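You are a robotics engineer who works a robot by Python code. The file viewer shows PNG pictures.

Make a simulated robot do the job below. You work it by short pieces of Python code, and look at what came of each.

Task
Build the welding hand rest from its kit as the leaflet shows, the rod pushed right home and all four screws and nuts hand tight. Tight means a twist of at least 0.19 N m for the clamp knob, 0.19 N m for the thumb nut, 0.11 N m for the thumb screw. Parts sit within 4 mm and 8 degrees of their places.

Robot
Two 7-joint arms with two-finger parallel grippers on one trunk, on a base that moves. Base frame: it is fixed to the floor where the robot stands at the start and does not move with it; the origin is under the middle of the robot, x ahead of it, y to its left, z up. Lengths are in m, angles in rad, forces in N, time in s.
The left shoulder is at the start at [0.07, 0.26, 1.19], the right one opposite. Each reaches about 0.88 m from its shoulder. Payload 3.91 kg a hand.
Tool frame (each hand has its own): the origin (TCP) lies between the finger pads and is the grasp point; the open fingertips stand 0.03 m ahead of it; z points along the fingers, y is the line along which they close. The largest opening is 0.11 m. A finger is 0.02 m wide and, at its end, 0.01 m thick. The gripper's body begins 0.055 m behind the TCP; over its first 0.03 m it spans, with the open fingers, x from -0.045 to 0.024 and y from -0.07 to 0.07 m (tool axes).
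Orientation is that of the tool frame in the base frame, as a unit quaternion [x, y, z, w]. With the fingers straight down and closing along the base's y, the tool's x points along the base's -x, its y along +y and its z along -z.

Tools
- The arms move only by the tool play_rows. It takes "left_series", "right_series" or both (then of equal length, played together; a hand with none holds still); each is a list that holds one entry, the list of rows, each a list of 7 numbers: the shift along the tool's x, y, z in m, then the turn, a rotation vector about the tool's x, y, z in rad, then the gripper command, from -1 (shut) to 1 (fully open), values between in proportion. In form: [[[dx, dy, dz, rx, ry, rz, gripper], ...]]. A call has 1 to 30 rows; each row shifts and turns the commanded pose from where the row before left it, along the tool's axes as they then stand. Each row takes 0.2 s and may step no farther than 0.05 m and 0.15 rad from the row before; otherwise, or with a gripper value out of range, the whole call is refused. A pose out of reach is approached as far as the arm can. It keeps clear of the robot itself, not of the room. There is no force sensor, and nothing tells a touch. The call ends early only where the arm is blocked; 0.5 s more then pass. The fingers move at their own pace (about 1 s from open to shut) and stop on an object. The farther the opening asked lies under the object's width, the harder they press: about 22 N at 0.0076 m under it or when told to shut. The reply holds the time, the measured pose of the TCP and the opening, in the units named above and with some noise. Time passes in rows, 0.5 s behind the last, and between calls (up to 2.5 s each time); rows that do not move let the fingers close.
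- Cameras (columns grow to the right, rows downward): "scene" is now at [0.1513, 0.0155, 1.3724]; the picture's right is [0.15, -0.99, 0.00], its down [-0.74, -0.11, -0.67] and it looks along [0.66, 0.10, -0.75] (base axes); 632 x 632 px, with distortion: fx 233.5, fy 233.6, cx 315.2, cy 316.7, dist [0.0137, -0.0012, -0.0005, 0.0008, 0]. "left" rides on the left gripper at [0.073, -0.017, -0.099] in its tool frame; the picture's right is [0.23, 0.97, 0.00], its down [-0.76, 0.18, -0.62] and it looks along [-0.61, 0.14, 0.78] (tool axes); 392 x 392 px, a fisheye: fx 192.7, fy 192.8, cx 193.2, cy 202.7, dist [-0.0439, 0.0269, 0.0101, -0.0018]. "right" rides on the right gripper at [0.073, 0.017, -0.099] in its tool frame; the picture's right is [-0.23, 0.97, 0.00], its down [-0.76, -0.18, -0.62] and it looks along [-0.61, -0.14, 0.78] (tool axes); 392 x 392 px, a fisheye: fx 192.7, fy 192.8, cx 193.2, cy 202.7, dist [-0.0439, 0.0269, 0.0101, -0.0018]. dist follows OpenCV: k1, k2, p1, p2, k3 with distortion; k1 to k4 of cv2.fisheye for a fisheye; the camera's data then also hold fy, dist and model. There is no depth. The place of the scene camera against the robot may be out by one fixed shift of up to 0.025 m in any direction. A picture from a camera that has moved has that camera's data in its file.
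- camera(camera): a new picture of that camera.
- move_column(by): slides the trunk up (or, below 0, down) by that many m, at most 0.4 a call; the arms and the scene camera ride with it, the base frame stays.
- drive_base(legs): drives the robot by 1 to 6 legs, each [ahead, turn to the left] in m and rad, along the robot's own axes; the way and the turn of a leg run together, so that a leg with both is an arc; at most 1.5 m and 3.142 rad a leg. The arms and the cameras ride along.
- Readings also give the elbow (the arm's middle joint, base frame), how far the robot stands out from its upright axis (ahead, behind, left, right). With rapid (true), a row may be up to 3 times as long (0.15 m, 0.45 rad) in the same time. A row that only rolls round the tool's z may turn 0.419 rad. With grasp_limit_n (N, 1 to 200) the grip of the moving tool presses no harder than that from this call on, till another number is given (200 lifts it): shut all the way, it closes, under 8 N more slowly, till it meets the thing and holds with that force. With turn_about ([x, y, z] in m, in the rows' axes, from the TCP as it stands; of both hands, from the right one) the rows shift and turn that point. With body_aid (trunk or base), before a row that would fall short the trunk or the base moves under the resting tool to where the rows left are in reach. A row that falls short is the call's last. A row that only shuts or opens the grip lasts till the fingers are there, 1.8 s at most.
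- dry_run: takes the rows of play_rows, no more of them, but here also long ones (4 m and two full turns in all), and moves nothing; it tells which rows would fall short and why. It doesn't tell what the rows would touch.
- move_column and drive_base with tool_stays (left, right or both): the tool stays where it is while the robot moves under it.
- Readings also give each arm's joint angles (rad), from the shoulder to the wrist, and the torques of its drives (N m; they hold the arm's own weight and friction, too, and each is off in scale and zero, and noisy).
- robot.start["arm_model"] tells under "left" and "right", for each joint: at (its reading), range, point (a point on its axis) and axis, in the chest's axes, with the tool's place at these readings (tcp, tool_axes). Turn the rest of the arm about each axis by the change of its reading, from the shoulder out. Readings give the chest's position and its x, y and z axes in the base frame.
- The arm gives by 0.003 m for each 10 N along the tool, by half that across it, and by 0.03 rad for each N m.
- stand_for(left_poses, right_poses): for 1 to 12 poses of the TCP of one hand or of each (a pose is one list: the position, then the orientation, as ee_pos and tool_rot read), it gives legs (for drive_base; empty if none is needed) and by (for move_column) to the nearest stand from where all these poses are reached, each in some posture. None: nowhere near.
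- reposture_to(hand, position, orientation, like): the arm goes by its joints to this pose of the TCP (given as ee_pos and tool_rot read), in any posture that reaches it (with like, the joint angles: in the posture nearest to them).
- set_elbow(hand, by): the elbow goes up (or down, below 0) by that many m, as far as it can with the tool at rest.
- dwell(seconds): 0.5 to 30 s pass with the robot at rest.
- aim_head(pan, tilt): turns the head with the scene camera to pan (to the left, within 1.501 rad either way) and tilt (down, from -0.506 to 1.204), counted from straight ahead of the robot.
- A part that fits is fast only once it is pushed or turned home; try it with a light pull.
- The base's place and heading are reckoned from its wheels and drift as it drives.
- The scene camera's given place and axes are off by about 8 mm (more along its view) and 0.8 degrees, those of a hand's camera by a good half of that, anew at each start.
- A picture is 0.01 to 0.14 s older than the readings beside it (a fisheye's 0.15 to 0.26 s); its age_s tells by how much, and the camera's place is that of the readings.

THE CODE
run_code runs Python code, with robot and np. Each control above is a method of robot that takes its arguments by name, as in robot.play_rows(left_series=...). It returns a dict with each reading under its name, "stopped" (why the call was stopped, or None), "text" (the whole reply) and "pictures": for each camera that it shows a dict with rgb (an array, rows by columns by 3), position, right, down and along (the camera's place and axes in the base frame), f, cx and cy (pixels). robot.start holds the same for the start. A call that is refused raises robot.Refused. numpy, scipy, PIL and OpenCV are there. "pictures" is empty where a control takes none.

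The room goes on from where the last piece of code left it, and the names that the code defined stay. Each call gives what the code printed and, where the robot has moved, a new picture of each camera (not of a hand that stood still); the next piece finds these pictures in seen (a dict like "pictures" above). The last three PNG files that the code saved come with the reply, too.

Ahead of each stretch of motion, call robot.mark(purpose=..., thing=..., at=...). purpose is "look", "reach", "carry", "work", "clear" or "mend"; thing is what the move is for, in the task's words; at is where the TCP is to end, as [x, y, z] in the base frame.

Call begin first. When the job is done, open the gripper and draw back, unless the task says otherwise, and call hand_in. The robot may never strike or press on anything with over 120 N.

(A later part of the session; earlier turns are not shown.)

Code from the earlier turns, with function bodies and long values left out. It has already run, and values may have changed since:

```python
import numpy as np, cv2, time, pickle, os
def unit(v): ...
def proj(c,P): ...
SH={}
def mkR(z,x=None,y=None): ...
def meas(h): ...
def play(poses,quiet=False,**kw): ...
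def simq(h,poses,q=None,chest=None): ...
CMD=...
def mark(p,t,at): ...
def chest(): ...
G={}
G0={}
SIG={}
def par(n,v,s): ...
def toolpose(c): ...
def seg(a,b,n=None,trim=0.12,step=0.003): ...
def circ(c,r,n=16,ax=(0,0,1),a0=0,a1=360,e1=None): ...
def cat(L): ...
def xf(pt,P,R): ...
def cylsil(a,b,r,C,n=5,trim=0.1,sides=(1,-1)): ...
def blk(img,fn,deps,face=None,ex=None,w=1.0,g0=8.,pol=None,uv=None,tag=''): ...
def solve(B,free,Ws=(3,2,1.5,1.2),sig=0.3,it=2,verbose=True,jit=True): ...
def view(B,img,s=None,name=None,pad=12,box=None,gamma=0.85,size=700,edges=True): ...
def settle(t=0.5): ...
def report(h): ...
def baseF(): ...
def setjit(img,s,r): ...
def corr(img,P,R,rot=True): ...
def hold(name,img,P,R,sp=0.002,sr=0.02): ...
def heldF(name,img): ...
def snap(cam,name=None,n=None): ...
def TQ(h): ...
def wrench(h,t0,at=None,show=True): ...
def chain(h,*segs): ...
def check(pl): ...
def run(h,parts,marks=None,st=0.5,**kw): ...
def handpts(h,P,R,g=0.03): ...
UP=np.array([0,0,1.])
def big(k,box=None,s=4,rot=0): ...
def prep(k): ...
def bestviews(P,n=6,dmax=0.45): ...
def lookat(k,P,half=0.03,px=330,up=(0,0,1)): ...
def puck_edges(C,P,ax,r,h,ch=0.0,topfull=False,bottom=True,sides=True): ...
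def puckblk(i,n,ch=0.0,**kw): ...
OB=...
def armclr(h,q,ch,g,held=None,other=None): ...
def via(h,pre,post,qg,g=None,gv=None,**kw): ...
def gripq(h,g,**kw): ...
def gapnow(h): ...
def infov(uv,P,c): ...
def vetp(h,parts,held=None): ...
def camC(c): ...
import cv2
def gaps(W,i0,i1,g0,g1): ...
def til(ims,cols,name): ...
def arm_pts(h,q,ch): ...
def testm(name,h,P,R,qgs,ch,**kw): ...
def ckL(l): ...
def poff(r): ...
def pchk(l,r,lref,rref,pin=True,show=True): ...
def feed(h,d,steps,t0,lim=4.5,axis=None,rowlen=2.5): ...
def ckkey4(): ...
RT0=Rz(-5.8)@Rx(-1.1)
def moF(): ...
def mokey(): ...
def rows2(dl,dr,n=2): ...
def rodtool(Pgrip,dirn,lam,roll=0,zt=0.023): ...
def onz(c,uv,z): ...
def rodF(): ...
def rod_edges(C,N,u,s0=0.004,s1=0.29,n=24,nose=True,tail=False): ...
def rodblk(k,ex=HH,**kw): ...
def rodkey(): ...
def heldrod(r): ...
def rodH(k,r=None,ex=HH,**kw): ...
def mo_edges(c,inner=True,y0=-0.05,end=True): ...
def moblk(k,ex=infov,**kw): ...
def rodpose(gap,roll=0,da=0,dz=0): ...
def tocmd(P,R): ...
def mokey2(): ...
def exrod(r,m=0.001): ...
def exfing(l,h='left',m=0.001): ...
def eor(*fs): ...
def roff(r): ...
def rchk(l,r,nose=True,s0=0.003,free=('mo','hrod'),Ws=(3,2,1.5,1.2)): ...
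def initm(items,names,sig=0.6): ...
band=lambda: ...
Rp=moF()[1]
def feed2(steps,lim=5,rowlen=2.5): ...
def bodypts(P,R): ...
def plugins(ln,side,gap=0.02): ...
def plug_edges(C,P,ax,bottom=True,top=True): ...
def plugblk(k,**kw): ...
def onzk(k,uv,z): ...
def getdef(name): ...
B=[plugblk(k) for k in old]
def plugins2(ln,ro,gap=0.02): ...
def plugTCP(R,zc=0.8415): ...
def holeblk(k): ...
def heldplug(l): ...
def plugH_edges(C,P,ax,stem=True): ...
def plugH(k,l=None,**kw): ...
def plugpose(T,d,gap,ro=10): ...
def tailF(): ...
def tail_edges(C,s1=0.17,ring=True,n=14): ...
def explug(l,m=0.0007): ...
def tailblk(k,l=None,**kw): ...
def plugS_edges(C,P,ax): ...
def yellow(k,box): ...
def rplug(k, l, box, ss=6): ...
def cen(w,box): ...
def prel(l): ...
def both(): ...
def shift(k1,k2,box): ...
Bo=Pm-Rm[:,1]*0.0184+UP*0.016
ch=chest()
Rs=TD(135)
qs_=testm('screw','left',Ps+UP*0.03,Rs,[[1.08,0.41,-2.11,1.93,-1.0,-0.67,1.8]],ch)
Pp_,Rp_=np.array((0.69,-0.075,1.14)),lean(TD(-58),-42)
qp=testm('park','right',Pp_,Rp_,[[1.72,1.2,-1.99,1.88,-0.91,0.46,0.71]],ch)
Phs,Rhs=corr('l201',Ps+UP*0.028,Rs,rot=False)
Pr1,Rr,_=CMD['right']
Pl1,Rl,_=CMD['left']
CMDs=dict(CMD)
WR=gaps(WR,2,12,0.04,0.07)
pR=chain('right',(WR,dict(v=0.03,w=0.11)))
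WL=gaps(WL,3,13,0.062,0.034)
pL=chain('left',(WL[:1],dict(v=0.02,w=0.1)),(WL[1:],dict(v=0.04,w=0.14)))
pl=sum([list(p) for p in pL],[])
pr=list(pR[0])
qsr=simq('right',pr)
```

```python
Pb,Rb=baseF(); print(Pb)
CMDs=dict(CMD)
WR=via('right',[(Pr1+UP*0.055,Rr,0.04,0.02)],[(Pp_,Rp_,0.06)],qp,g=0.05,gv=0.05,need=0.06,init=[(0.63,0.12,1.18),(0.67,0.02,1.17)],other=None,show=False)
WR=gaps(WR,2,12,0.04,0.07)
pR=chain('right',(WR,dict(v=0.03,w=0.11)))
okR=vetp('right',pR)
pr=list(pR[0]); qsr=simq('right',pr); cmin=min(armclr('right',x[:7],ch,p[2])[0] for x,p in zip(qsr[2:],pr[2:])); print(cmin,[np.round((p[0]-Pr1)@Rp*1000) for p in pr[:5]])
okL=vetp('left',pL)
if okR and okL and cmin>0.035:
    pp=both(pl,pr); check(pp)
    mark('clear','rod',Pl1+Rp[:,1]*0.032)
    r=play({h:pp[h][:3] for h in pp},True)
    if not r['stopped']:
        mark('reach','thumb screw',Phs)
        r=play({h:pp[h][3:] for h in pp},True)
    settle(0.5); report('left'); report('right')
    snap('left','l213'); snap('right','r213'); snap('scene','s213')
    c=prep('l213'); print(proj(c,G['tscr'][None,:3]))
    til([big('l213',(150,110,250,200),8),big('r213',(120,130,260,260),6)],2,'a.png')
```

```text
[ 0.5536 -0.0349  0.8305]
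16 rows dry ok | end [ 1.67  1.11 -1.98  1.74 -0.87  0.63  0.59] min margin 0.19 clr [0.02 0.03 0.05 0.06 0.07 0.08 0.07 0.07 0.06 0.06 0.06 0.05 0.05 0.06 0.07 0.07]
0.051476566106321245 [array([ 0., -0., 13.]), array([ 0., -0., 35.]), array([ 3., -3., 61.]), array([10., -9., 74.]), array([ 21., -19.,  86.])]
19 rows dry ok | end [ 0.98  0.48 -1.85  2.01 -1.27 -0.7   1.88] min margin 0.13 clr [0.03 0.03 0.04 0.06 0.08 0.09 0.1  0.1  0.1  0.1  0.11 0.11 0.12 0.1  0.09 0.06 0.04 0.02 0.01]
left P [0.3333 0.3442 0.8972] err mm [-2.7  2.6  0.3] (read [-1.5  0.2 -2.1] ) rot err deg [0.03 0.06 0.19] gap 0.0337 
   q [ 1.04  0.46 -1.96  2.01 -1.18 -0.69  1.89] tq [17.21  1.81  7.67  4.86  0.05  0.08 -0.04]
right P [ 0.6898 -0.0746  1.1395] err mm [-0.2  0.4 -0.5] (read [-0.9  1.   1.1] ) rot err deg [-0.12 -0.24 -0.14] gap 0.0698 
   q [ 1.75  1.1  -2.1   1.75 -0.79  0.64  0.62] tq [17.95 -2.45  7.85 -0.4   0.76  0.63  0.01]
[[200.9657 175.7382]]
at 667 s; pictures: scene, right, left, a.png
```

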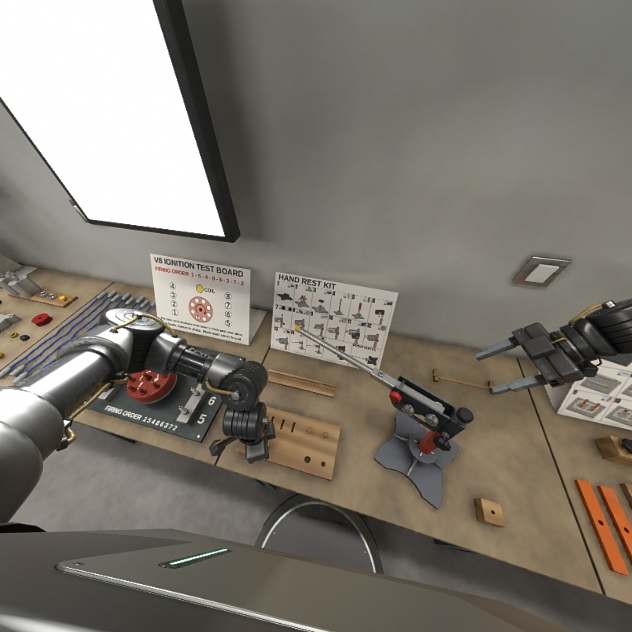

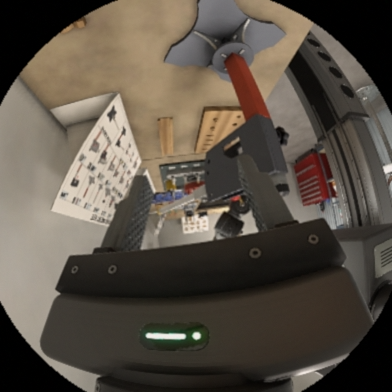

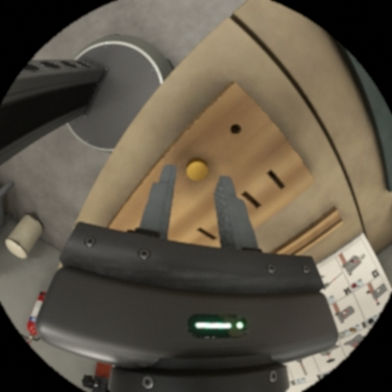

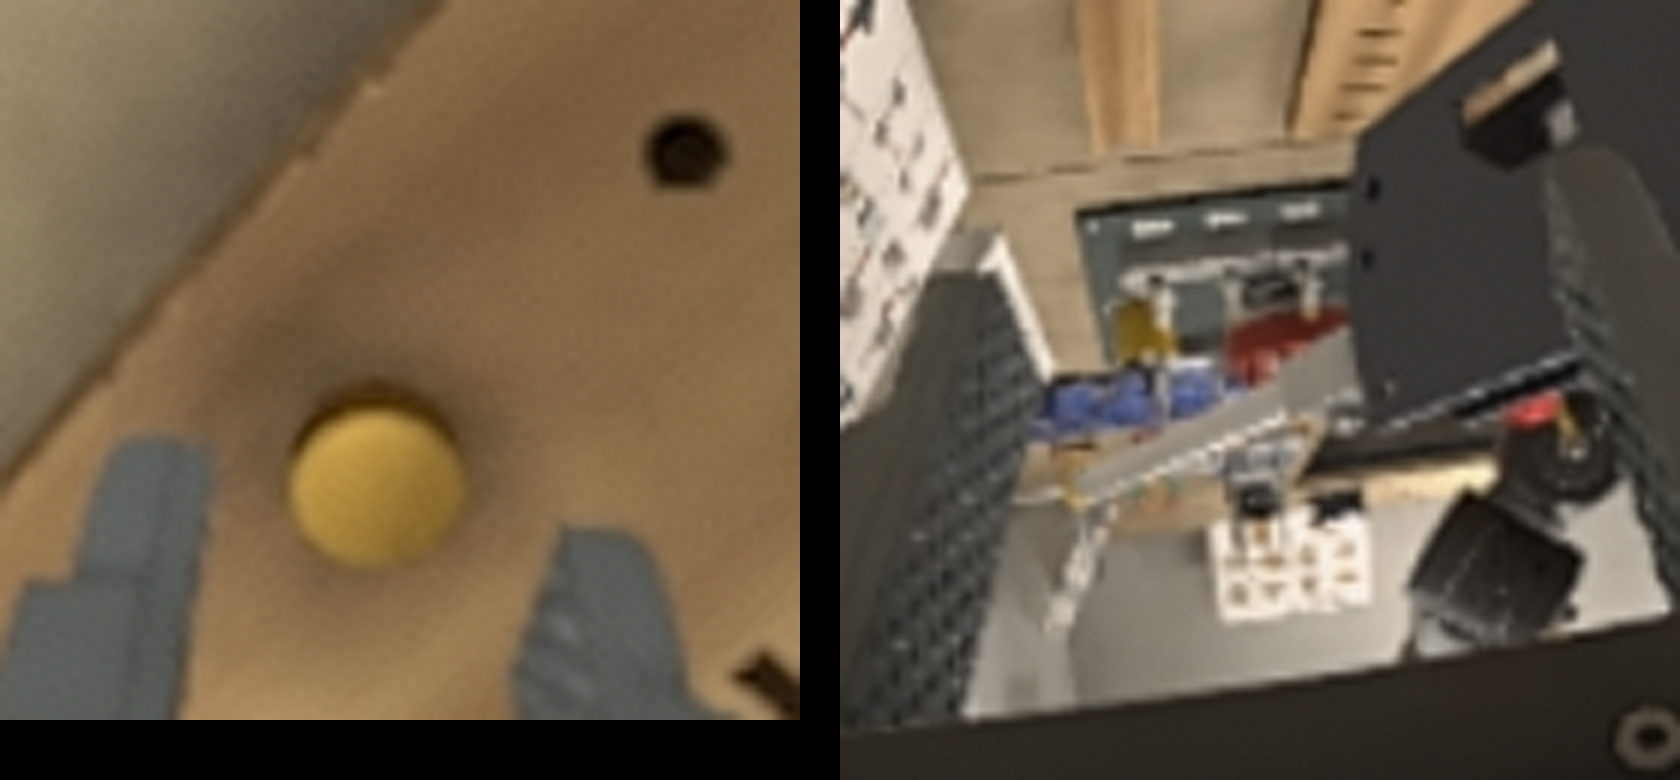

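```python
print(getdef('puck_edges')); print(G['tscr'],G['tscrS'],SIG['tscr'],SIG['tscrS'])
k='l213'; setjit(k,0.008,0.003); SIG['j_'+k][2]=0.001; G0['j_'+k][2]=0.0008
initm([(k,lambda:np.array([G['tscr'][:3]]),[(197.2,171.0)])],['j_'+k])
b=puckblk(k,'tscr'); b['g0']=4.; solve([b],[],Ws=(1.5,1.2,1.0)); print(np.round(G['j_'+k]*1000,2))
Pt,Rt=toolpose(SH[k]); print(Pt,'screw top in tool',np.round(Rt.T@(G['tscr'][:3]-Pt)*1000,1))
bv=bestviews(G['tscr'][:3]) if False else None
til([view([b],k,size=600,pad=8)]+[lookat(kk,G['tscr'][:3]-UP*0.005,0.02,300) for kk in ('l203','l199','r204')],4,'a.png')
```

```text
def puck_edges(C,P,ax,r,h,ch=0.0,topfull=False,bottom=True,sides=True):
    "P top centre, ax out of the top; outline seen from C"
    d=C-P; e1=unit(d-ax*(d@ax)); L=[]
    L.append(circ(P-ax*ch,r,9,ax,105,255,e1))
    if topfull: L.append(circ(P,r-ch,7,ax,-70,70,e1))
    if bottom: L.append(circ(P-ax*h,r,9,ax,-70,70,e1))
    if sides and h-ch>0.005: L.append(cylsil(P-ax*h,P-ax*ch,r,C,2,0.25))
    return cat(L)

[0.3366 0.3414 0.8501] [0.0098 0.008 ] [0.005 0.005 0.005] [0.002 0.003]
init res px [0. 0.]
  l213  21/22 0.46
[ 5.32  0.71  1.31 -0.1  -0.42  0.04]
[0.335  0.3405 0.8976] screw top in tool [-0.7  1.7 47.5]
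at 667 s; pictures: none, as the robot has not moved
```

```python
im=[view([b],k,size=600,pad=8)]; til(im,1,'a.png'); til([lookat(kk,G['tscr'][:3]-UP*0.005,0.02,300) for kk in ('l203','l199','l213')],3,'b.png')
```

```text
at 667 s; pictures: a.png, b.png
```

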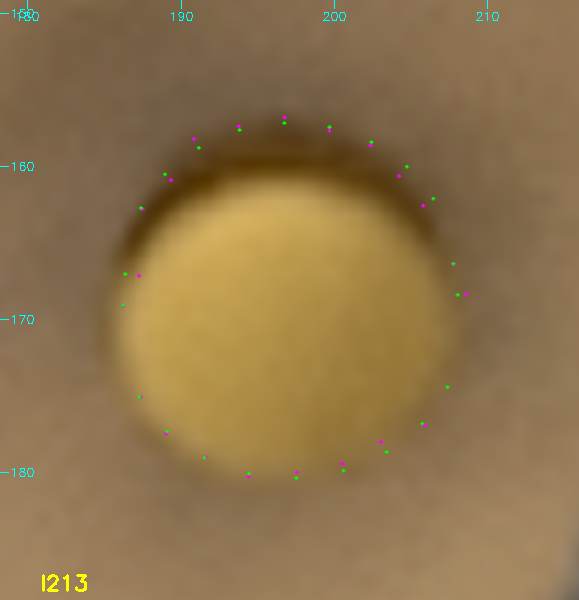

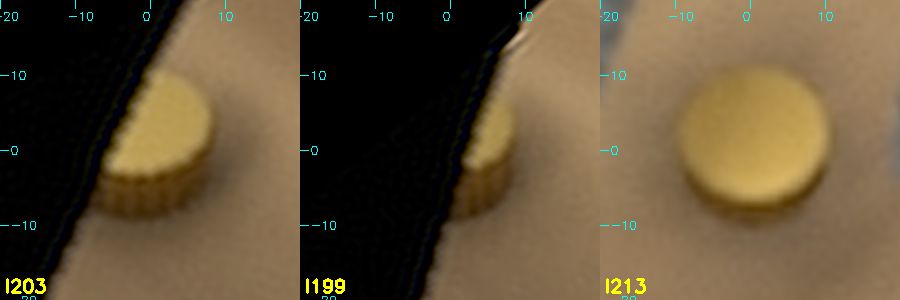

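```python
Pk=np.r_[G['tscr'][:2],0.8725]
Pc,Rc=corr('l213',Pk,Rs); Pc=Pc+(meas('left')[0]-CMD['left'][0])*0+np.array([-0.001,0.001,0])
print((Pc-CMD['left'][0])*1000)
parts=chain('left',([(Pc,Rc,0.028)],dict(v=0.012,w=0.05)))
tl0=TQ('left')
if vetp('left',parts):
    run('left',parts,{0:('reach','thumb screw',Pc)}); w=wrench('left',tl0)
    k='l214'; snap('left',k); setjit(k,0.004,0.003); G['j_'+k]=G['j_l213'].copy(); G0['j_'+k]=G['j_l213'].copy(); SIG['j_'+k][2]=0.001; G0['j_'+k][2]=0.0008
    b2=puckblk(k,'tscr',topfull=True); b2['g0']=4.; b2['ex']=exfing(k); solve([b2],[],Ws=(3,2,1.5,1.2,1.0)); print(np.round(G['j_'+k]*1000,2))
    Pt,Rt=toolpose(SH[k]); print(Pt,'screw top in tool',np.round(Rt.T@(G['tscr'][:3]-Pt)*1000,1))
    til([view([b2],k,size=800,pad=25)],1,'a.png')
```

```text
[  0.6339   1.8426 -25.0708]
4 rows dry ok | end [ 1.    0.47 -1.96  1.92 -1.1  -0.7   1.76] min margin 0.29 clr [ 0.   -0.01 -0.02 -0.02]
left P [0.3354 0.3463 0.8721] err mm [-1.3  2.9  0.2] (read [-0.4  0.  -0.4] ) rot err deg [-0.1   0.06  0.28] gap 0.028 
   q [ 1.01  0.46 -1.98  1.93 -1.09 -0.69  1.77] tq [17.47  1.48  7.46  4.75 -0.04  0.07  0.01]
   push N [-0.2  0.4  0.1] Nm [0.01 0.   0.05] dtq [ 0.26 -0.33 -0.21 -0.11 -0.09 -0.01  0.05]
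  l214  29/29 0.39
[ 5.24  2.69  1.56 -0.38 -1.09  0.1 ]
[0.3362 0.3438 0.8732] screw top in tool [-1.9 -1.4 23.1]
at 669 s; pictures: scene, left, a.png
```

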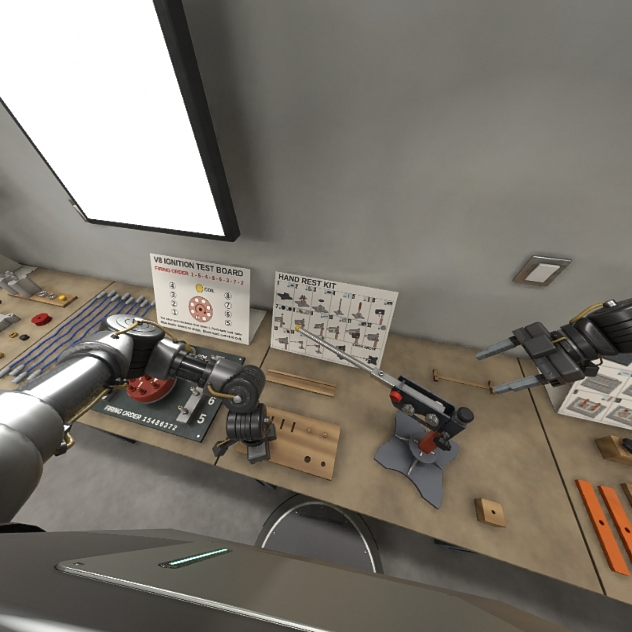

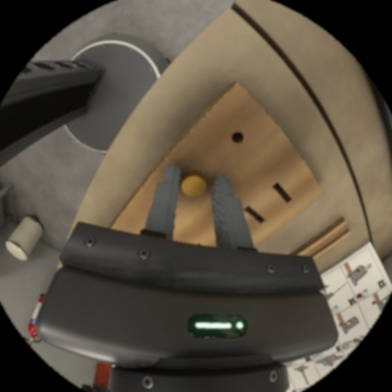

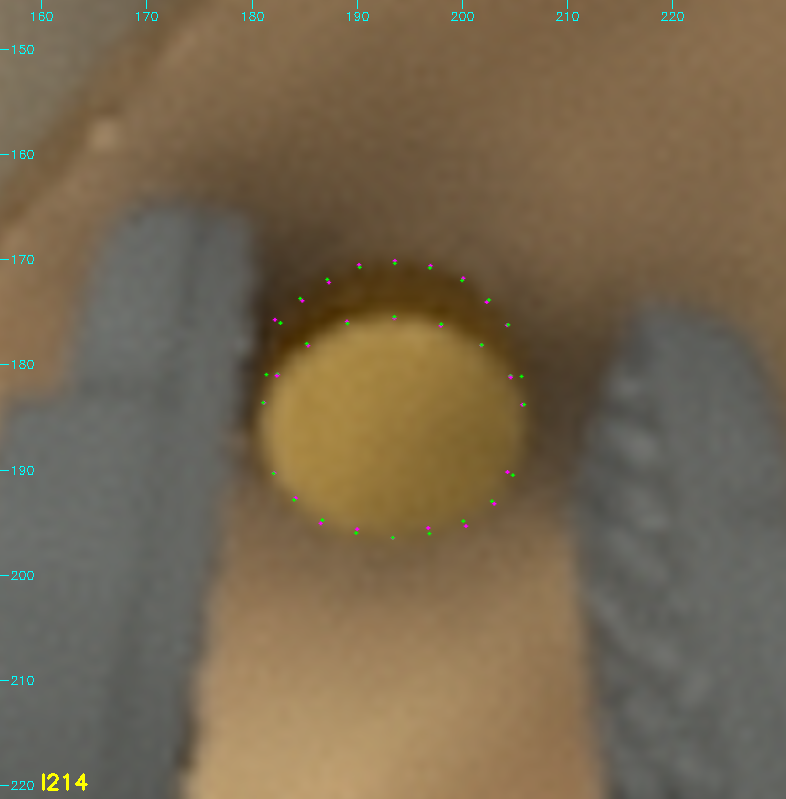

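```python
P0,R0,g0_=CMD['left']; P1=P0+R0@np.array([-0.0016,-0.0014,0.0017])
play({'left':[(P1,R0,0.028)]},quiet=True); settle(0.5); w=wrench('left',tl0)
k='l215'; snap('left',k); setjit(k,0.003,0.003); G['j_'+k]=G['j_l214'].copy(); G0['j_'+k]=G['j_l214'].copy(); SIG['j_'+k][2]=0.001; G0['j_'+k][2]=0.001
b3=puckblk(k,'tscr',topfull=True); b3['g0']=4.; b3['ex']=exfing(k); solve([b3],[],Ws=(3,2,1.5,1.2,1.0)); print(np.round(G['j_'+k]*1000,2))
Pt,Rt=toolpose(SH[k]); print(Pt,'screw top in tool',np.round(Rt.T@(G['tscr'][:3]-Pt)*1000,1))
til([view([b3],k,size=600,pad=25)],1,'a.png')
```

```text
push N [-0.   0.3  0.8] Nm [-0.01  0.01  0.01] dtq [ 0.57  0.18  0.    0.04 -0.04 -0.01  0.01]
  l215  29/29 0.39
[ 5.89  3.33  1.82 -0.84 -1.68  0.17]
[0.3366 0.3407 0.873 ] screw top in tool [ 0.6  0.5 22.9]
at 670 s; pictures: scene, a.png
```

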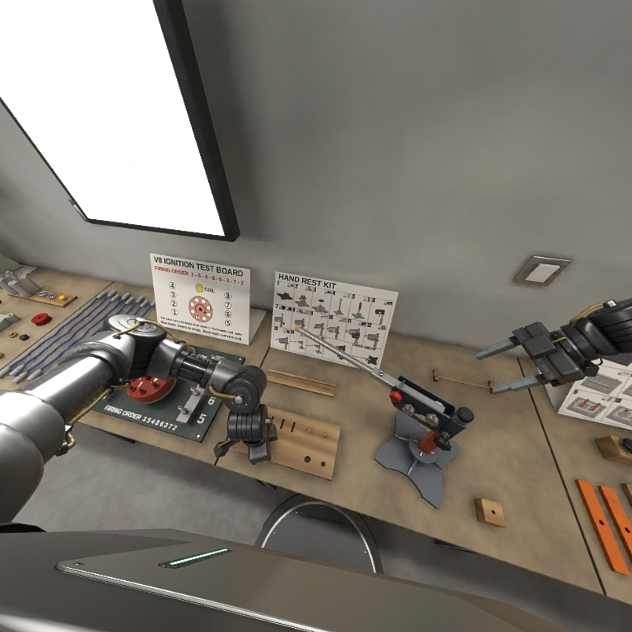

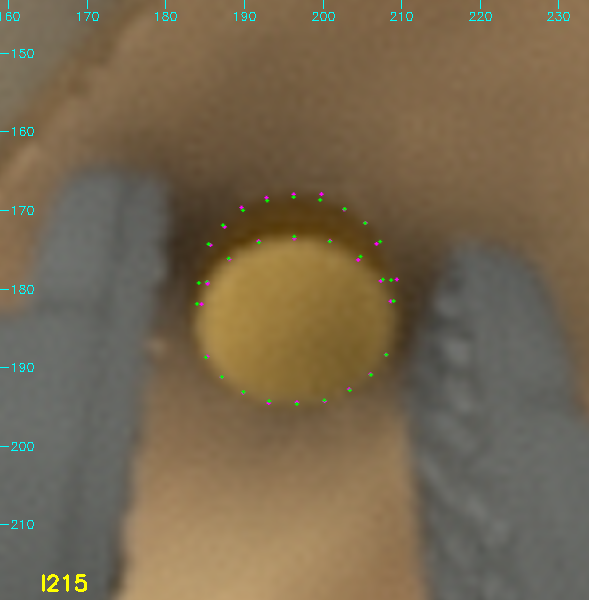

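```python
P0,R0,g0_=CMD['left']; P1=P0+R0@np.array([0.0005,0.0003,0.0004])
play({'left':[(P1,R0,0.022)]},quiet=True); gripq('left',0.0); settle(0.5); w=wrench('left',tl0); print(gapnow('left'))
k='l216'; snap('left',k); setjit(k,0.002,0.003); G['j_'+k]=G['j_l215'].copy(); G0['j_'+k]=G['j_l215'].copy(); SIG['j_'+k][2]=0.001; G0['j_'+k][2]=0.001
b4=puckblk(k,'tscr',topfull=True); b4['g0']=4.; b4['ex']=exfing(k,m=0.0003); solve([b4],[],Ws=(2,1.5,1.2,1.0))
Pt,Rt=toolpose(SH[k]); print(Pt,'screw top in tool',np.round(Rt.T@(G['tscr'][:3]-Pt)*1000,1))
hold('hscr',k,G['tscr'][:3],np.eye(3),sp=0.0007,sr=0.02)
im=view([b4],k,size=600,pad=20)
if 0.017<gapnow('left')[0]<0.0215:
    mark('carry','thumb screw',P1+UP*0.035); ok=True
    play({'left':[(P1+UP*d*1e-3,R0,0.0) for d in (2,5,8)]},quiet=True); w=wrench('left',tl0)
    if w[2]<10:
        play({'left':[(P1+UP*d*1e-3,R0,0.0) for d in (14,22,30,36)]},quiet=True); w=wrench('left',tl0); settle(0.5)
    snap('left','l217'); snap('scene','s217'); print(gapnow('left'))
    til([im,big('l217',(165,135,235,205),9)],2,'a.png')
```

```text
push N [-0.1  0.3  1.1] Nm [-0.    0.03  0.03] dtq [ 0.29 -0.32  0.25 -0.11 -0.08  0.02  0.03]
[0.0183]
  l216  19/29 0.51
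[0.3372 0.3421 0.8726] screw top in tool [-0.  -0.9 22.6]
   push N [ 1.1 -1.1  3.8] Nm [-0.01  0.04  0.02] dtq [ 1.49 -1.16  1.34  0.47  0.34 -0.03  0.02]
   push N [0.2 0.1 0.6] Nm [-0.01  0.02 -0.02] dtq [ 0.17  0.16  0.27 -0.06 -0.01  0.   -0.02]
[0.0183]
at 675 s; pictures: scene, left, a.png
```

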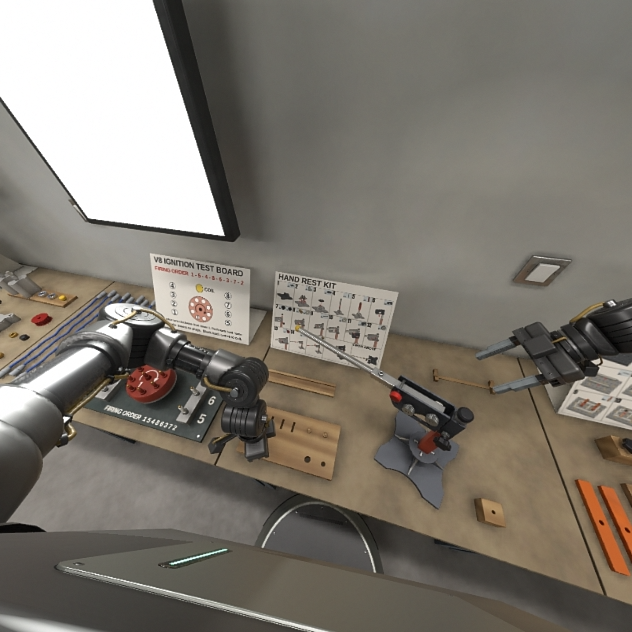

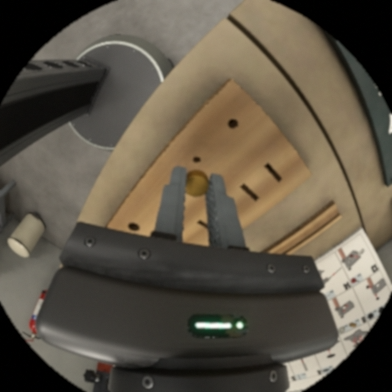

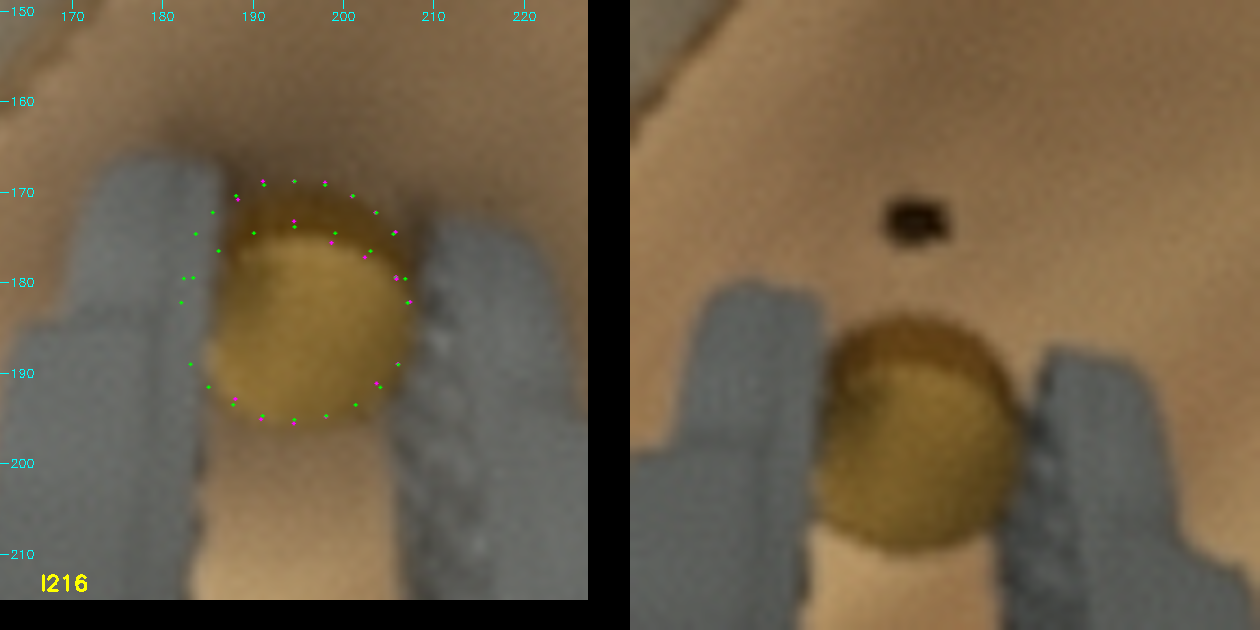

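```python
def heldscr(l):
    P,R=heldF('hscr',l); return P,R[:,2]
def scrH(k,l=None):
    l=l or k
    return blk(k,lambda c:puck_edges(c['_C'],*heldscr(l),G['tscrS'][0],G['tscrS'][1],0.0,topfull=True),['hscr','tscrS','j_'+l],ex=exfing(l,m=0.0003),tag='scrH',g0=4.0)
k='l217'; setjit(k,0.003,0.003); G['j_'+k]=G['j_l216'].copy(); G0['j_'+k]=G['j_l216'].copy()
G['hscr'][:3]=[-0.0005,0,0.0226]; G0['hscr']=G['hscr'].copy(); SIG['hscr']=np.array([0.001,0.0004,0.0006,0.004,0.015,0.0])
bh=scrH(k); solve([bh],['hscr'],Ws=(2,1.5,1.2,1.0),jit=False)
im=view([bh],k,size=600,pad=10)
# the boss as it now stands: from r212
setjit('r212',0.001,0.002)
for n in ['mokey2','eor']: print(getdef(n))
print(proj(prep('r212'),np.array([Bo])),proj(prep('r204'),np.array([Bo])),proj(prep('r213'),np.array([Bo])),proj(prep('s213'),np.array([Bo])))
til([im,big('s217',(225,420,285,480),10),big('r212',(155,85,200,140),11)],3,'a.png')
```

```text
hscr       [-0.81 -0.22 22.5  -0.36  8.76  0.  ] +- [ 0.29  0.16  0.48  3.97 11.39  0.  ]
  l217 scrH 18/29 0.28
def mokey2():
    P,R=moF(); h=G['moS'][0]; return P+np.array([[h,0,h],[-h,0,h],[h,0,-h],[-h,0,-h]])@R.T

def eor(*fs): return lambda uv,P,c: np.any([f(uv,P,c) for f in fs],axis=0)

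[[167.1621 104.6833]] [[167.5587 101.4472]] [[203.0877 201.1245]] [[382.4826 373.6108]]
at 675 s; pictures: a.png
```

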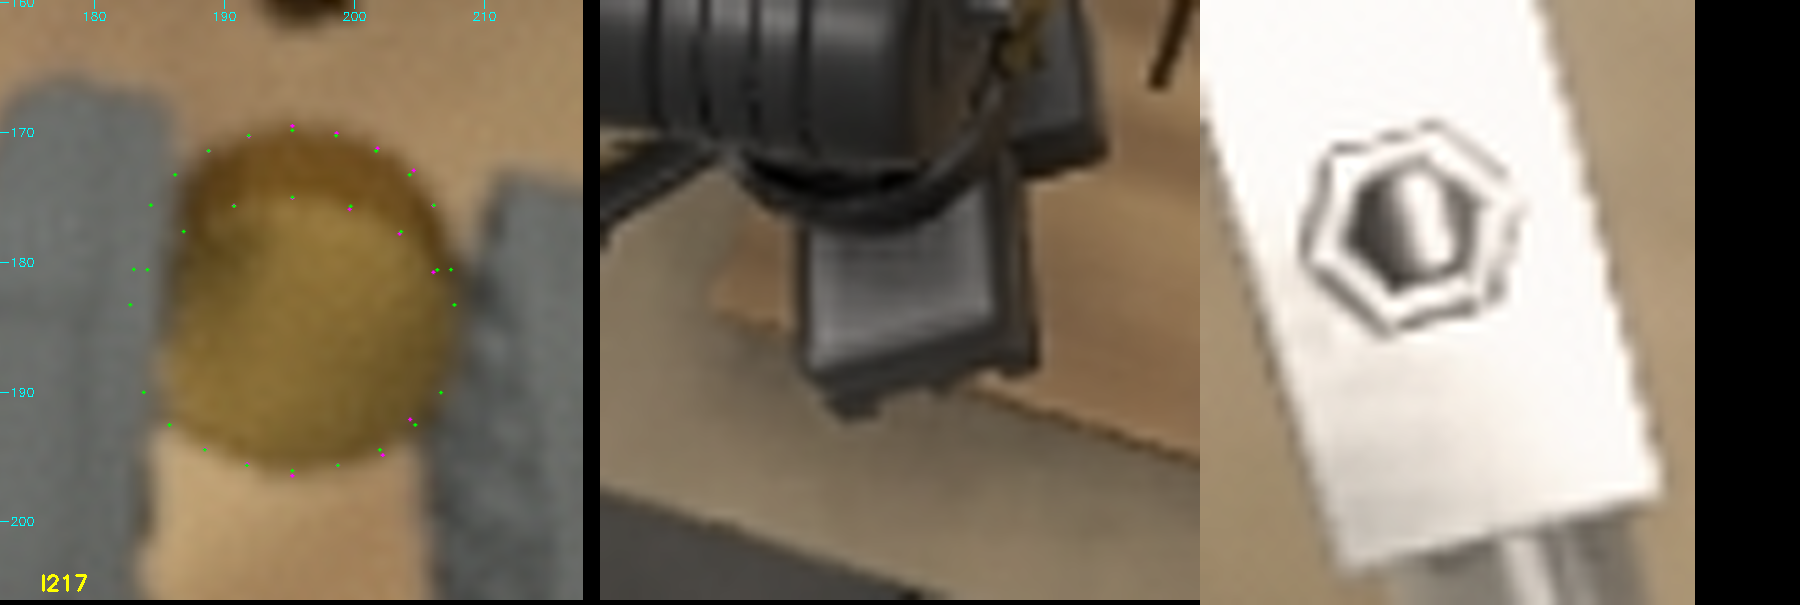

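```python
par('bossS',np.array([-0.0184,0.0,0.0158,0.0056,0.0035,0.0]),np.array([0.001,0.0003,0.001,0.001,0.001,0.0]))
def bossF():
    P,R=moF(); s,a,hb=G['bossS'][:3]; return P+R@np.array([a,s,hb]),R
def hexe(c,R,r,ph,ks=range(6),n=2):
    V=[c+r*(np.cos(ph+k*np.pi/3)*R[:,0]+np.sin(ph+k*np.pi/3)*R[:,1]) for k in range(7)]
    return cat([seg(V[k],V[k+1],n,0.25) for k in ks])
def boss_edges(C):
    P,R=bossF(); return cat([hexe(P,R,G['bossS'][3],G['bossS'][5]),hexe(P,R,G['bossS'][4],G['bossS'][5])])
def bossblk(k,ex=infov): return blk(k,lambda c:boss_edges(c['_C']),['mo','bossS'],ex=ex,tag='boss',g0=6.)
print(G['mo'],SIG['mo'],G['moS'])
mo_old=G['mo'].copy(); G0['mo']=mo_old.copy(); SIG['mo']=np.array([0.004,0.004,0.002,0.015,0.01,0.01])
setjit('r212',0.0003,0.001); G['j_r212'][:]=G['j_r199'] if 'j_r199' in G else 0; G0['j_r212']=G['j_r212'].copy(); print(G['j_r212'])
initm([('r212',lambda:np.array([bossF()[0],mokey2()[0],mokey2()[1]]),[(174.3,105.8),(167.5,137.0),(197.0,130.2)])],['mo'])
Bb=[moblk('r212',y0=-0.045),bossblk('r212')]
solve(Bb,['mo','bossS'],Ws=(2,1.5,1.2,1.0),jit=False); print(np.round((G['mo']-mo_old)*1000,1)); print(bossF())
til([view(Bb,'r212',size=900,pad=8)],1,'a.png')
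```

```text
[ 0.5746  0.1519  1.0846  0.0073 -0.012  -0.    ] [0.002 0.002 0.002 0.008 0.01  0.012] [0.0103 0.0077]
[0. 0. 0. 0. 0. 0.]
init res px [ 0.3  0.6 -1.   0.2  0.6 -0.9]
mo         [ 571.55  155.5  1076.57   17.35   -9.84    5.76] +- [ 0.15  0.19  0.72 14.05  9.77  3.68]
bossS      [-19.6    0.13  15.85   6.4    3.75   0.  ] +- [0.21 0.11 0.99 0.1  0.1  0.  ]
  r212 mouth 20/20 0.23 | boss 23/24 0.43
[-3.1  3.6 -8.  10.   2.1  5.8]
(array([0.5697, 0.136 , 1.0925]), array([[ 0.9954,  0.0952, -0.0096],
       [-0.0952,  0.9955,  0.0028],
       [ 0.0098, -0.0019,  1.    ]]))
at 675 s; pictures: a.png
```

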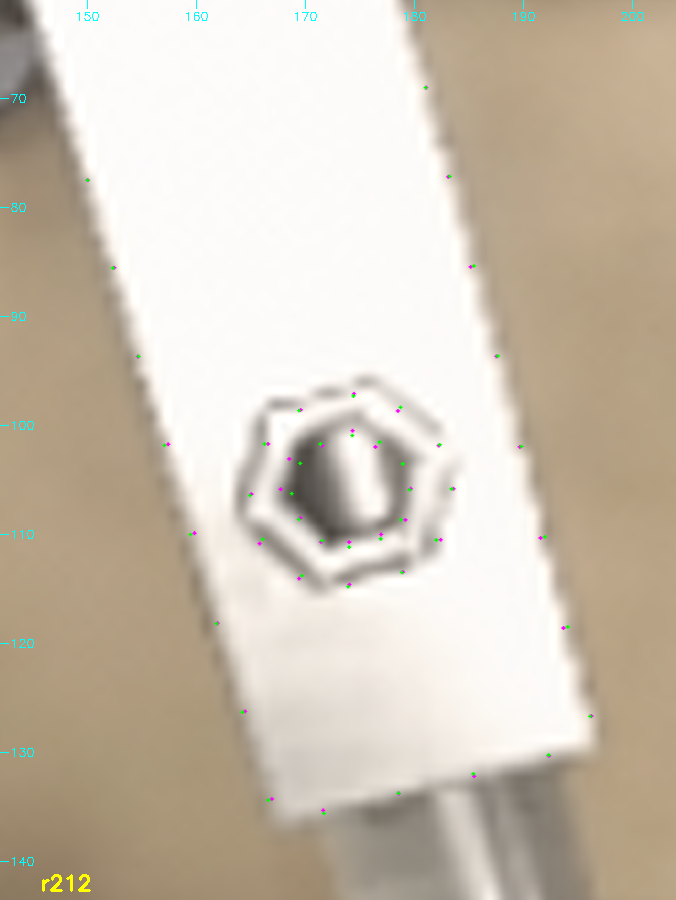

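```python
G['mo'][2]=1.080; G['mo'][3]=-0.006; G0['mo']=G['mo'].copy(); print(moF()[1], RT0)
Bo,Rbo=bossF(); print(Bo)
LS=0.012
def scrpose(gap,az,off=np.zeros(3)):
    B,Rb_=bossF(); ax=Rb_[:,2]; R=mkR(-ax,x=np.array([np.cos(np.radians(az)),np.sin(np.radians(az)),0]))
    tip=G['hscr'][:3]+np.array([0,0,G['tscrS'][1]+LS])
    return B+ax*gap+off-R@tip,R
Ph,Rh_=tocmd(*scrpose(0.025,135)); print(Ph,Rh_[:,2])
ch=chest(); q=testm('hover','left',Ph,Rh_,[[1.75,-0.28,-1.79,1.47,-1.32,0.2,2.13]],ch)
held=np.array([[0,0,0.044]]); P0,R0,_=CMD['left']
W=via('left',[],[(Ph+UP*0.012,Rh_,0.0,0.01),(Ph,Rh_,0.0)],q,g=0.019,gv=0.0,need=0.05,held=held,init=[(0.39,0.30,1.04),(0.49,0.20,1.17)],da=unit([0.3,-0.2,1]),db=unit([0.8,-0.5,-0.5]),mm=0.25)
parts=chain('left',(W,dict(v=0.04,w=0.14)))
vetp('left',parts,held)
```

```text
[[ 0.9954  0.0953 -0.0073]
 [-0.0951  0.9951  0.026 ]
 [ 0.0097 -0.0252  0.9996]] [[ 0.9949  0.101   0.0019]
 [-0.1011  0.9947  0.0191]
 [ 0.     -0.0192  0.9998]]
[0.5697 0.1364 1.0963]
[0.5725 0.1404 1.1638] [ 0.0072 -0.0261 -0.9996]
  hover          [ 1.77 -0.23 -1.8   1.51 -1.27  0.21  2.14] m 0.17 e 0.000 elbow [0.46 0.35 1.48] in chest [0.43 0.14 0.06] obs 0.114
   [ 1.07  0.46 -1.96  2.04 -1.21 -0.67  1.91] m 0.26 clr 0.002 [0.337 0.342 0.906] [ 0. -0. -1.]
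   [ 1.19  0.39 -1.95  2.12 -1.24 -0.58  2.04] m 0.22 clr 0.047 [0.364 0.317 0.951] [ 0.02 -0.05 -1.  ]
   [ 1.32  0.32 -1.93  2.18 -1.27 -0.46  2.15] m 0.20 clr 0.095 [0.389 0.297 0.998] [ 0.03 -0.07 -1.  ]
   [ 1.48  0.24 -1.89  2.18 -1.27 -0.29  2.23] m 0.20 clr 0.082 [0.421 0.279 1.052] [ 0.03 -0.06 -1.  ]
   [ 1.65  0.15 -1.84  2.13 -1.25 -0.08  2.28] m 0.21 clr 0.090 [0.455 0.255 1.113] [ 0.01 -0.05 -1.  ]
   [ 1.79  0.05 -1.8   2.03 -1.24  0.11  2.29] m 0.23 clr 0.084 [0.484 0.223 1.166] [-0.   -0.04 -1.  ]
   [ 1.85 -0.04 -1.78  1.88 -1.24  0.21  2.26] m 0.23 clr 0.080 [0.512 0.191 1.193] [-0.01 -0.04 -1.  ]
   [ 1.84 -0.14 -1.78  1.71 -1.26  0.24  2.21] m 0.21 clr 0.056 [0.543 0.163 1.192] [-0.   -0.04 -1.  ]
   [ 1.79 -0.23 -1.79  1.52 -1.29  0.23  2.14] m 0.17 clr 0.035 [0.572 0.14  1.176] [ 0.01 -0.03 -1.  ]
14 rows dry ok | end [ 1.7  -0.22 -1.7   1.49 -1.39  0.14  2.09] min margin 0.03 clr [0.01 0.04 0.07 0.1  0.09 0.08 0.08 0.09 0.08 0.08 0.07 0.05 0.04 0.02]
at 675 s; pictures: scene
```

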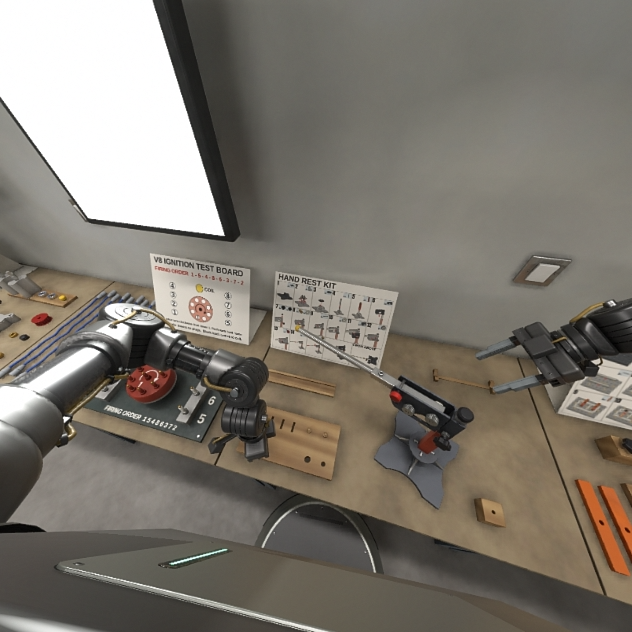

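```python
run('left',parts,{0:('carry','thumb screw',Ph)}); print(gapnow('left'))
snap('left','l218');snap('right','r218');snap('scene','s218')
til([big('l218',(150,90,260,210),7),big('r218',(175,175,235,235),14)],2,'a.png')
```

```text
left P [0.5716 0.1421 1.1657] err mm [-0.8  1.6  1.9] (read [-1.3  0.7  1.1] ) rot err deg [-0.31  0.03  0.  ] gap 0.0183 
   q [ 1.82 -0.24 -1.85  1.54 -1.21  0.25  2.17] tq [22.6   3.26 10.39 -1.87  0.03  0.13 -0.02]
[0.0183]
at 679 s; pictures: scene, left, a.png
```

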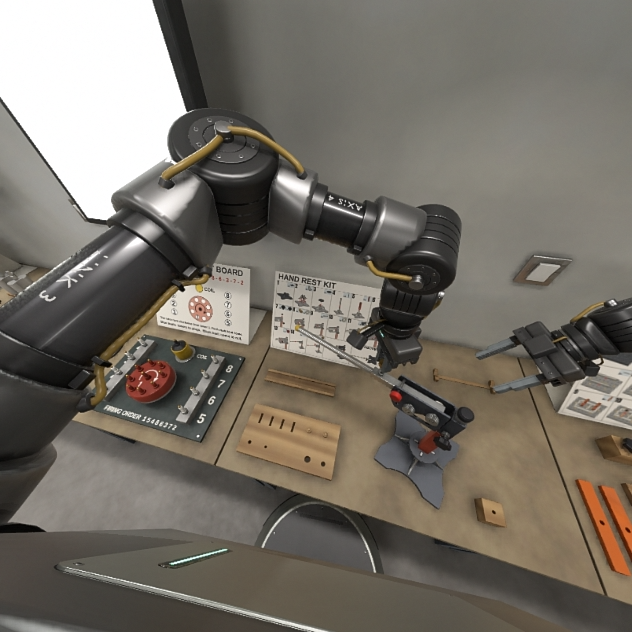

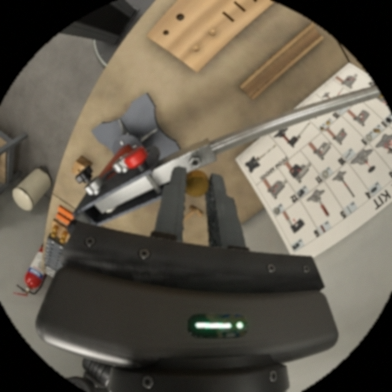

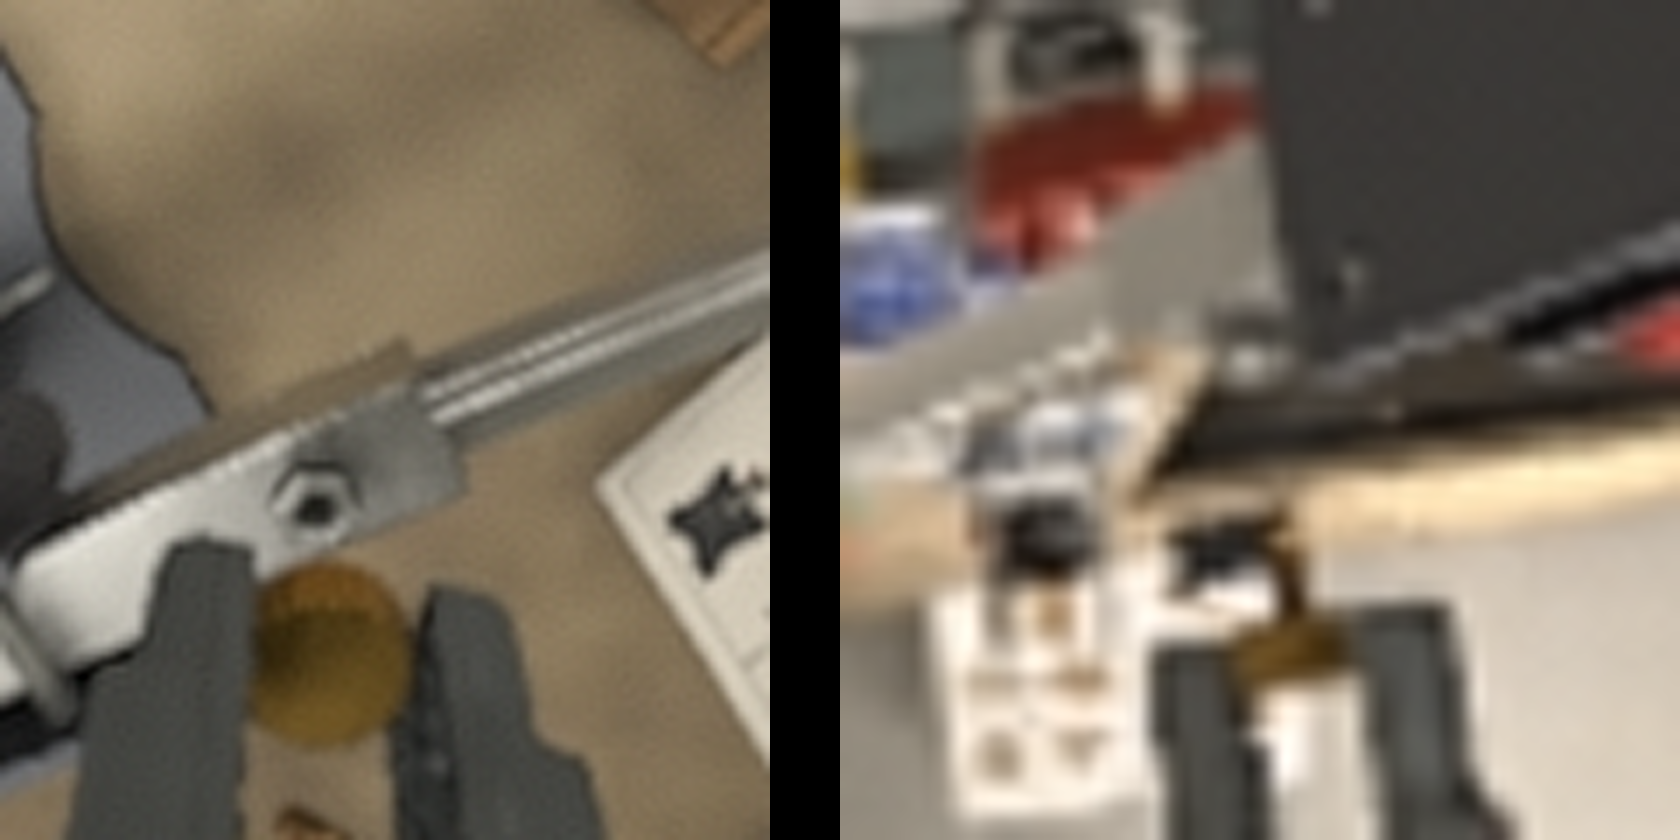

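```python
k='l218'; setjit(k,0.0002,0.002); G['j_'+k][:]=0; G0['j_'+k][:]=0
def exscr(l,m=0.0007):
    def ex(uv,P,c):
        T,ax=heldscr(l); C=camC(c); out=np.zeros(len(P),bool); r,h=G['tscrS']
        for i,p in enumerate(P):
            X=C+(p-C)*np.linspace(0.5,1.0,300)[:,None]; s=(T-X)@ax; d=np.linalg.norm(X-T+np.outer(s,ax),axis=1)
            out[i]=np.any(((s>-m)&(s<h+m)&(d<r+m))|((s>0)&(s<h+LS+m)&(d<0.003+m)))
        return out|exfing(l)(uv,P,c)|infov(uv,P,c)
    return ex
SIG['mo']=np.array([0.005,0.005,0.002,0.005,0.008,0.01])
print(proj(prep(k),np.array([bossF()[0],*mokey2()])))
initm([(k,lambda:np.array([bossF()[0],*mokey2()[:2]]),[(195.0,162.3),(216.8,160.0),(210.0,146.5)])],['mo'])
def top_edges(y0=-0.05):
    P,R=moF(); h=G['moS'][0]
    return xf(cat([seg([h,y0,h],[h,0,h],10,0.04),seg([-h,y0,h],[-h,0,h],10,0.04),seg([-h,y0,-h],[-h,0,-h],10,0.04),seg([-h,0,h],[h,0,h],5,0.12)]),P,R)
bm1=blk(k,lambda c:top_edges(),('mo','moS'),ex=exscr(k),tag='top',g0=5.); bb1=bossblk(k,exscr(k)); bh1=scrH(k)
solve([bm1,bb1],['mo'],Ws=(1.5,1.2,1.0),jit=False); solve([bh,bh1],['hscr'],Ws=(1.2,1.0),jit=False)
def srel(l):
    B,Rb_=bossF(); T,ax=heldscr(l); tip=T-ax*(G['tscrS'][1]+LS); Pt,Rt=toolpose(SH[l])
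    print(l,'tip-boss (a,b,z)',np.round((tip-B)@Rb_*1000,1),'in tool',np.round((tip-B)@Rt*1000,1),'axis',np.round(np.degrees((ax@Rb_)[:2]),1)); return tip-B
srel(k); print(bossF()[0])
til([view([bm1,bb1,bh1],k,box=(155,130,230,200),size=1000)],1,'a.png')
```

```text
[[194.6795 161.52  ]
 [216.3115 159.7417]
 [208.0329 142.8526]
 [214.4996 151.9648]
 [206.8336 136.3847]]
init res px [ 0.7  0.7  0.3  1.3 -1.  -1.9]
mo         [ 572.68  155.66 1080.27   -4.3   -19.45   -7.5 ] +- [0.45 0.28 1.04 4.93 5.78 5.42]
  l218 top 29/35 0.50 | boss 22/24 0.53
hscr       [-0.58 -0.04 22.09 -0.78  4.56  0.  ] +- [ 0.25  0.13  0.44  3.96 10.72  0.  ]
  l217 scrH 18/29 0.28
  l218 scrH 17/29 0.47
l218 tip-boss (a,b,z) [-2.   1.2 27. ] in tool [  2.4  -0.6 -27. ] axis [ 0.9 -0.1]
[0.5704 0.1366 1.0966]
at 679 s; pictures: a.png
```

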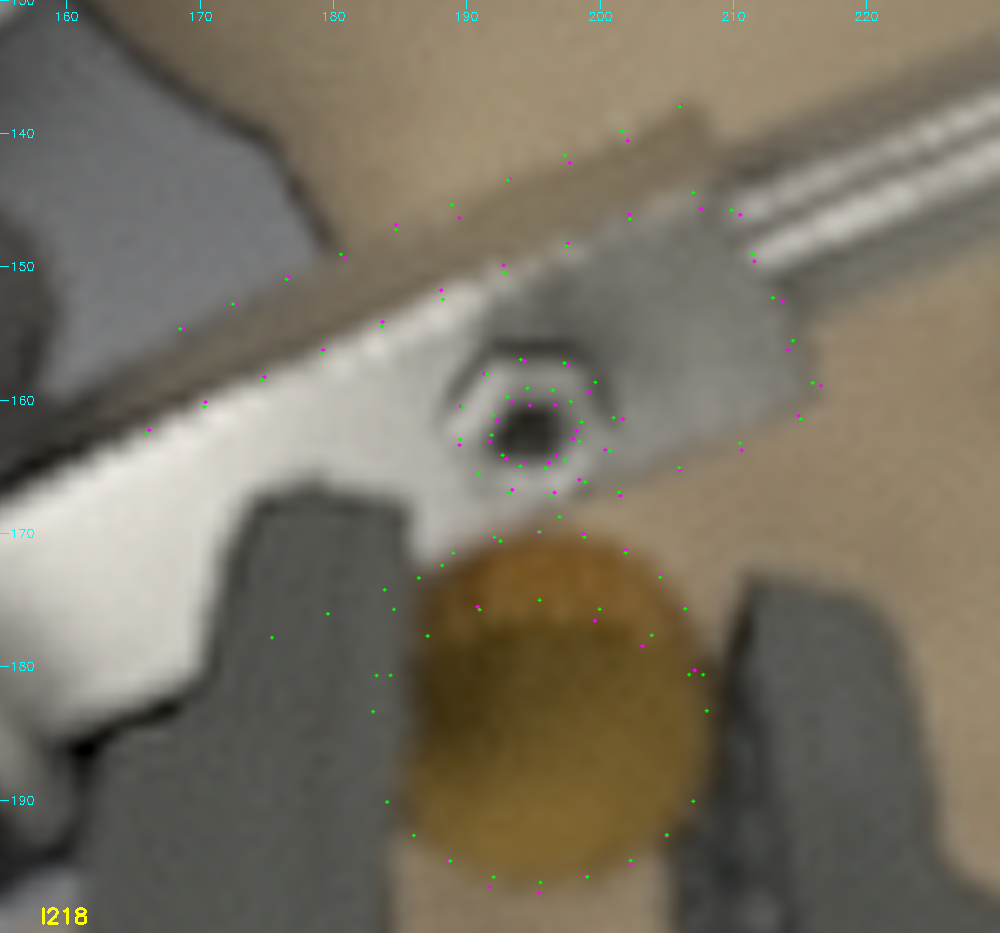

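```python
def drawpts(k,P,box,s,cols=None,im=None):
    c=prep(k); o=big(k,box,s) if im is None else im; uv=proj(c,P)
    for u in uv: cv2.circle(o,tuple(np.round(((u-box[:2]+0.5)*s-0.5)*16).astype(int)),28,cols or (0,255,0),-1,cv2.LINE_AA,4)
    return o
def scrpts(l,C):
    T,ax=heldscr(l); r,h=G['tscrS']
    return np.vstack([circ(T,r,20,ax)[0],circ(T-ax*h,r,20,ax)[0],cylsil(T-ax*(h+LS),T-ax*h,0.003,C,4,0.0)[0],circ(T-ax*(h+LS),0.003,8,ax)[0]])
def fingpts(l):
    Pt,Rt=toolpose(SH[l]); g=SH[l]['ST']['left_finger_gap']/2; E=[]
    for s in (1,-1):
        for x in (-0.01,0.01):
            for y in (g,g+0.01): E.append(seg([x,s*y,0.01],[x,s*y,0.03],5,0)[0])
    return Pt+np.vstack(E)@Rt.T
def tubepts():
    P,R=moF(); h=G['moS'][0]; B,_=bossF()
    E=xf(cat([seg([h,-0.03,h],[h,0,h],8,0.0),seg([-h,-0.03,h],[-h,0,h],8,0.0),seg([h,-0.03,-h],[h,0,-h],8,0.0),seg([-h,0,h],[h,0,h],5,0.),seg([h,0,-h],[h,0,h],5,0.)]),P,R)[0]
    return np.vstack([E,circ(B,0.0058,12,R[:,2])[0]])
setjit('r218',0.003,0.003); G['j_r218'][:]=0
box=np.array([185,182,230,232]); c=prep('r218')
o=drawpts('r218',scrpts('l218',c['_C']),box,18); o=drawpts('r218',fingpts('l218'),box,18,(0,255,255),o); o=drawpts('r218',tubepts(),box,18,(255,0,255),o)
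til([big('r218',box,18),o],2,'a.png')
B,_=bossF(); Pt,Rt=toolpose(SH['l218'])
for n,d in (('tx',Rt[:,0]),('ty',Rt[:,1]),('up',UP),('los',unit(B-prep('l218')['_C']))): print(n,(proj(c,np.array([B+d*0.001]))-proj(c,np.array([B])))[0])
```

```text
Traceback (most recent call last):
  File "code456", line 21, in <module>
    o=drawpts('r218',scrpts('l218',c['_C']),box,18); o=drawpts('r218',fingpts('l218'),box,18,(0,255,255),o); o=drawpts('r218',tubepts(),box,18,(255,0,255),o)
  File "code456", line 3, in drawpts
    c=prep(k); o=big(k,box,s) if im is None else im; uv=proj(c,P)
                 ~~~^^^^^^^^^
  File "code123", line 3, in big
    if box: im=im[box[1]:box[3],box[0]:box[2]]
       ^^^
ValueError: The truth value of an array with more than one element is ambiguous. Use a.any() or a.all()
at 679 s; pictures: none, as the robot has not moved
```

```python
box=(185,182,230,232); c=prep('r218')
def drawpts(k,P,box,s,cols=None,im=None):
    c=prep(k); o=big(k,tuple(box),s) if im is None else im; uv=proj(c,P)
    for u in uv: cv2.circle(o,tuple(int(v) for v in np.round(((u-np.array(box[:2])+0.5)*s-0.5)*16)),28,cols or (0,255,0),-1,cv2.LINE_AA,4)
    return o
def ovr(k,l,box=box,s=18):
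    c=prep(k); o=drawpts(k,scrpts(l,c['_C']),box,s); o=drawpts(k,fingpts(l),box,s,(0,255,255),o); return drawpts(k,tubepts(),box,s,(255,0,255),o)
til([big('r218',box,18),ovr('r218','l218')],2,'a.png')
B,_=bossF(); Pt,Rt=toolpose(SH['l218'])
for n,d in (('tx',Rt[:,0]),('ty',Rt[:,1]),('up',UP),('los',unit(B-prep('l218')['_C']))): print(n,(proj(c,np.array([B+d*0.001]))-proj(c,np.array([B])))[0])
```

```text
tx [0.1686 0.0516]
ty [-0.4863  0.1011]
up [0.0836 0.5064]
los [-0.1959 -0.4694]
at 679 s; pictures: a.png
```

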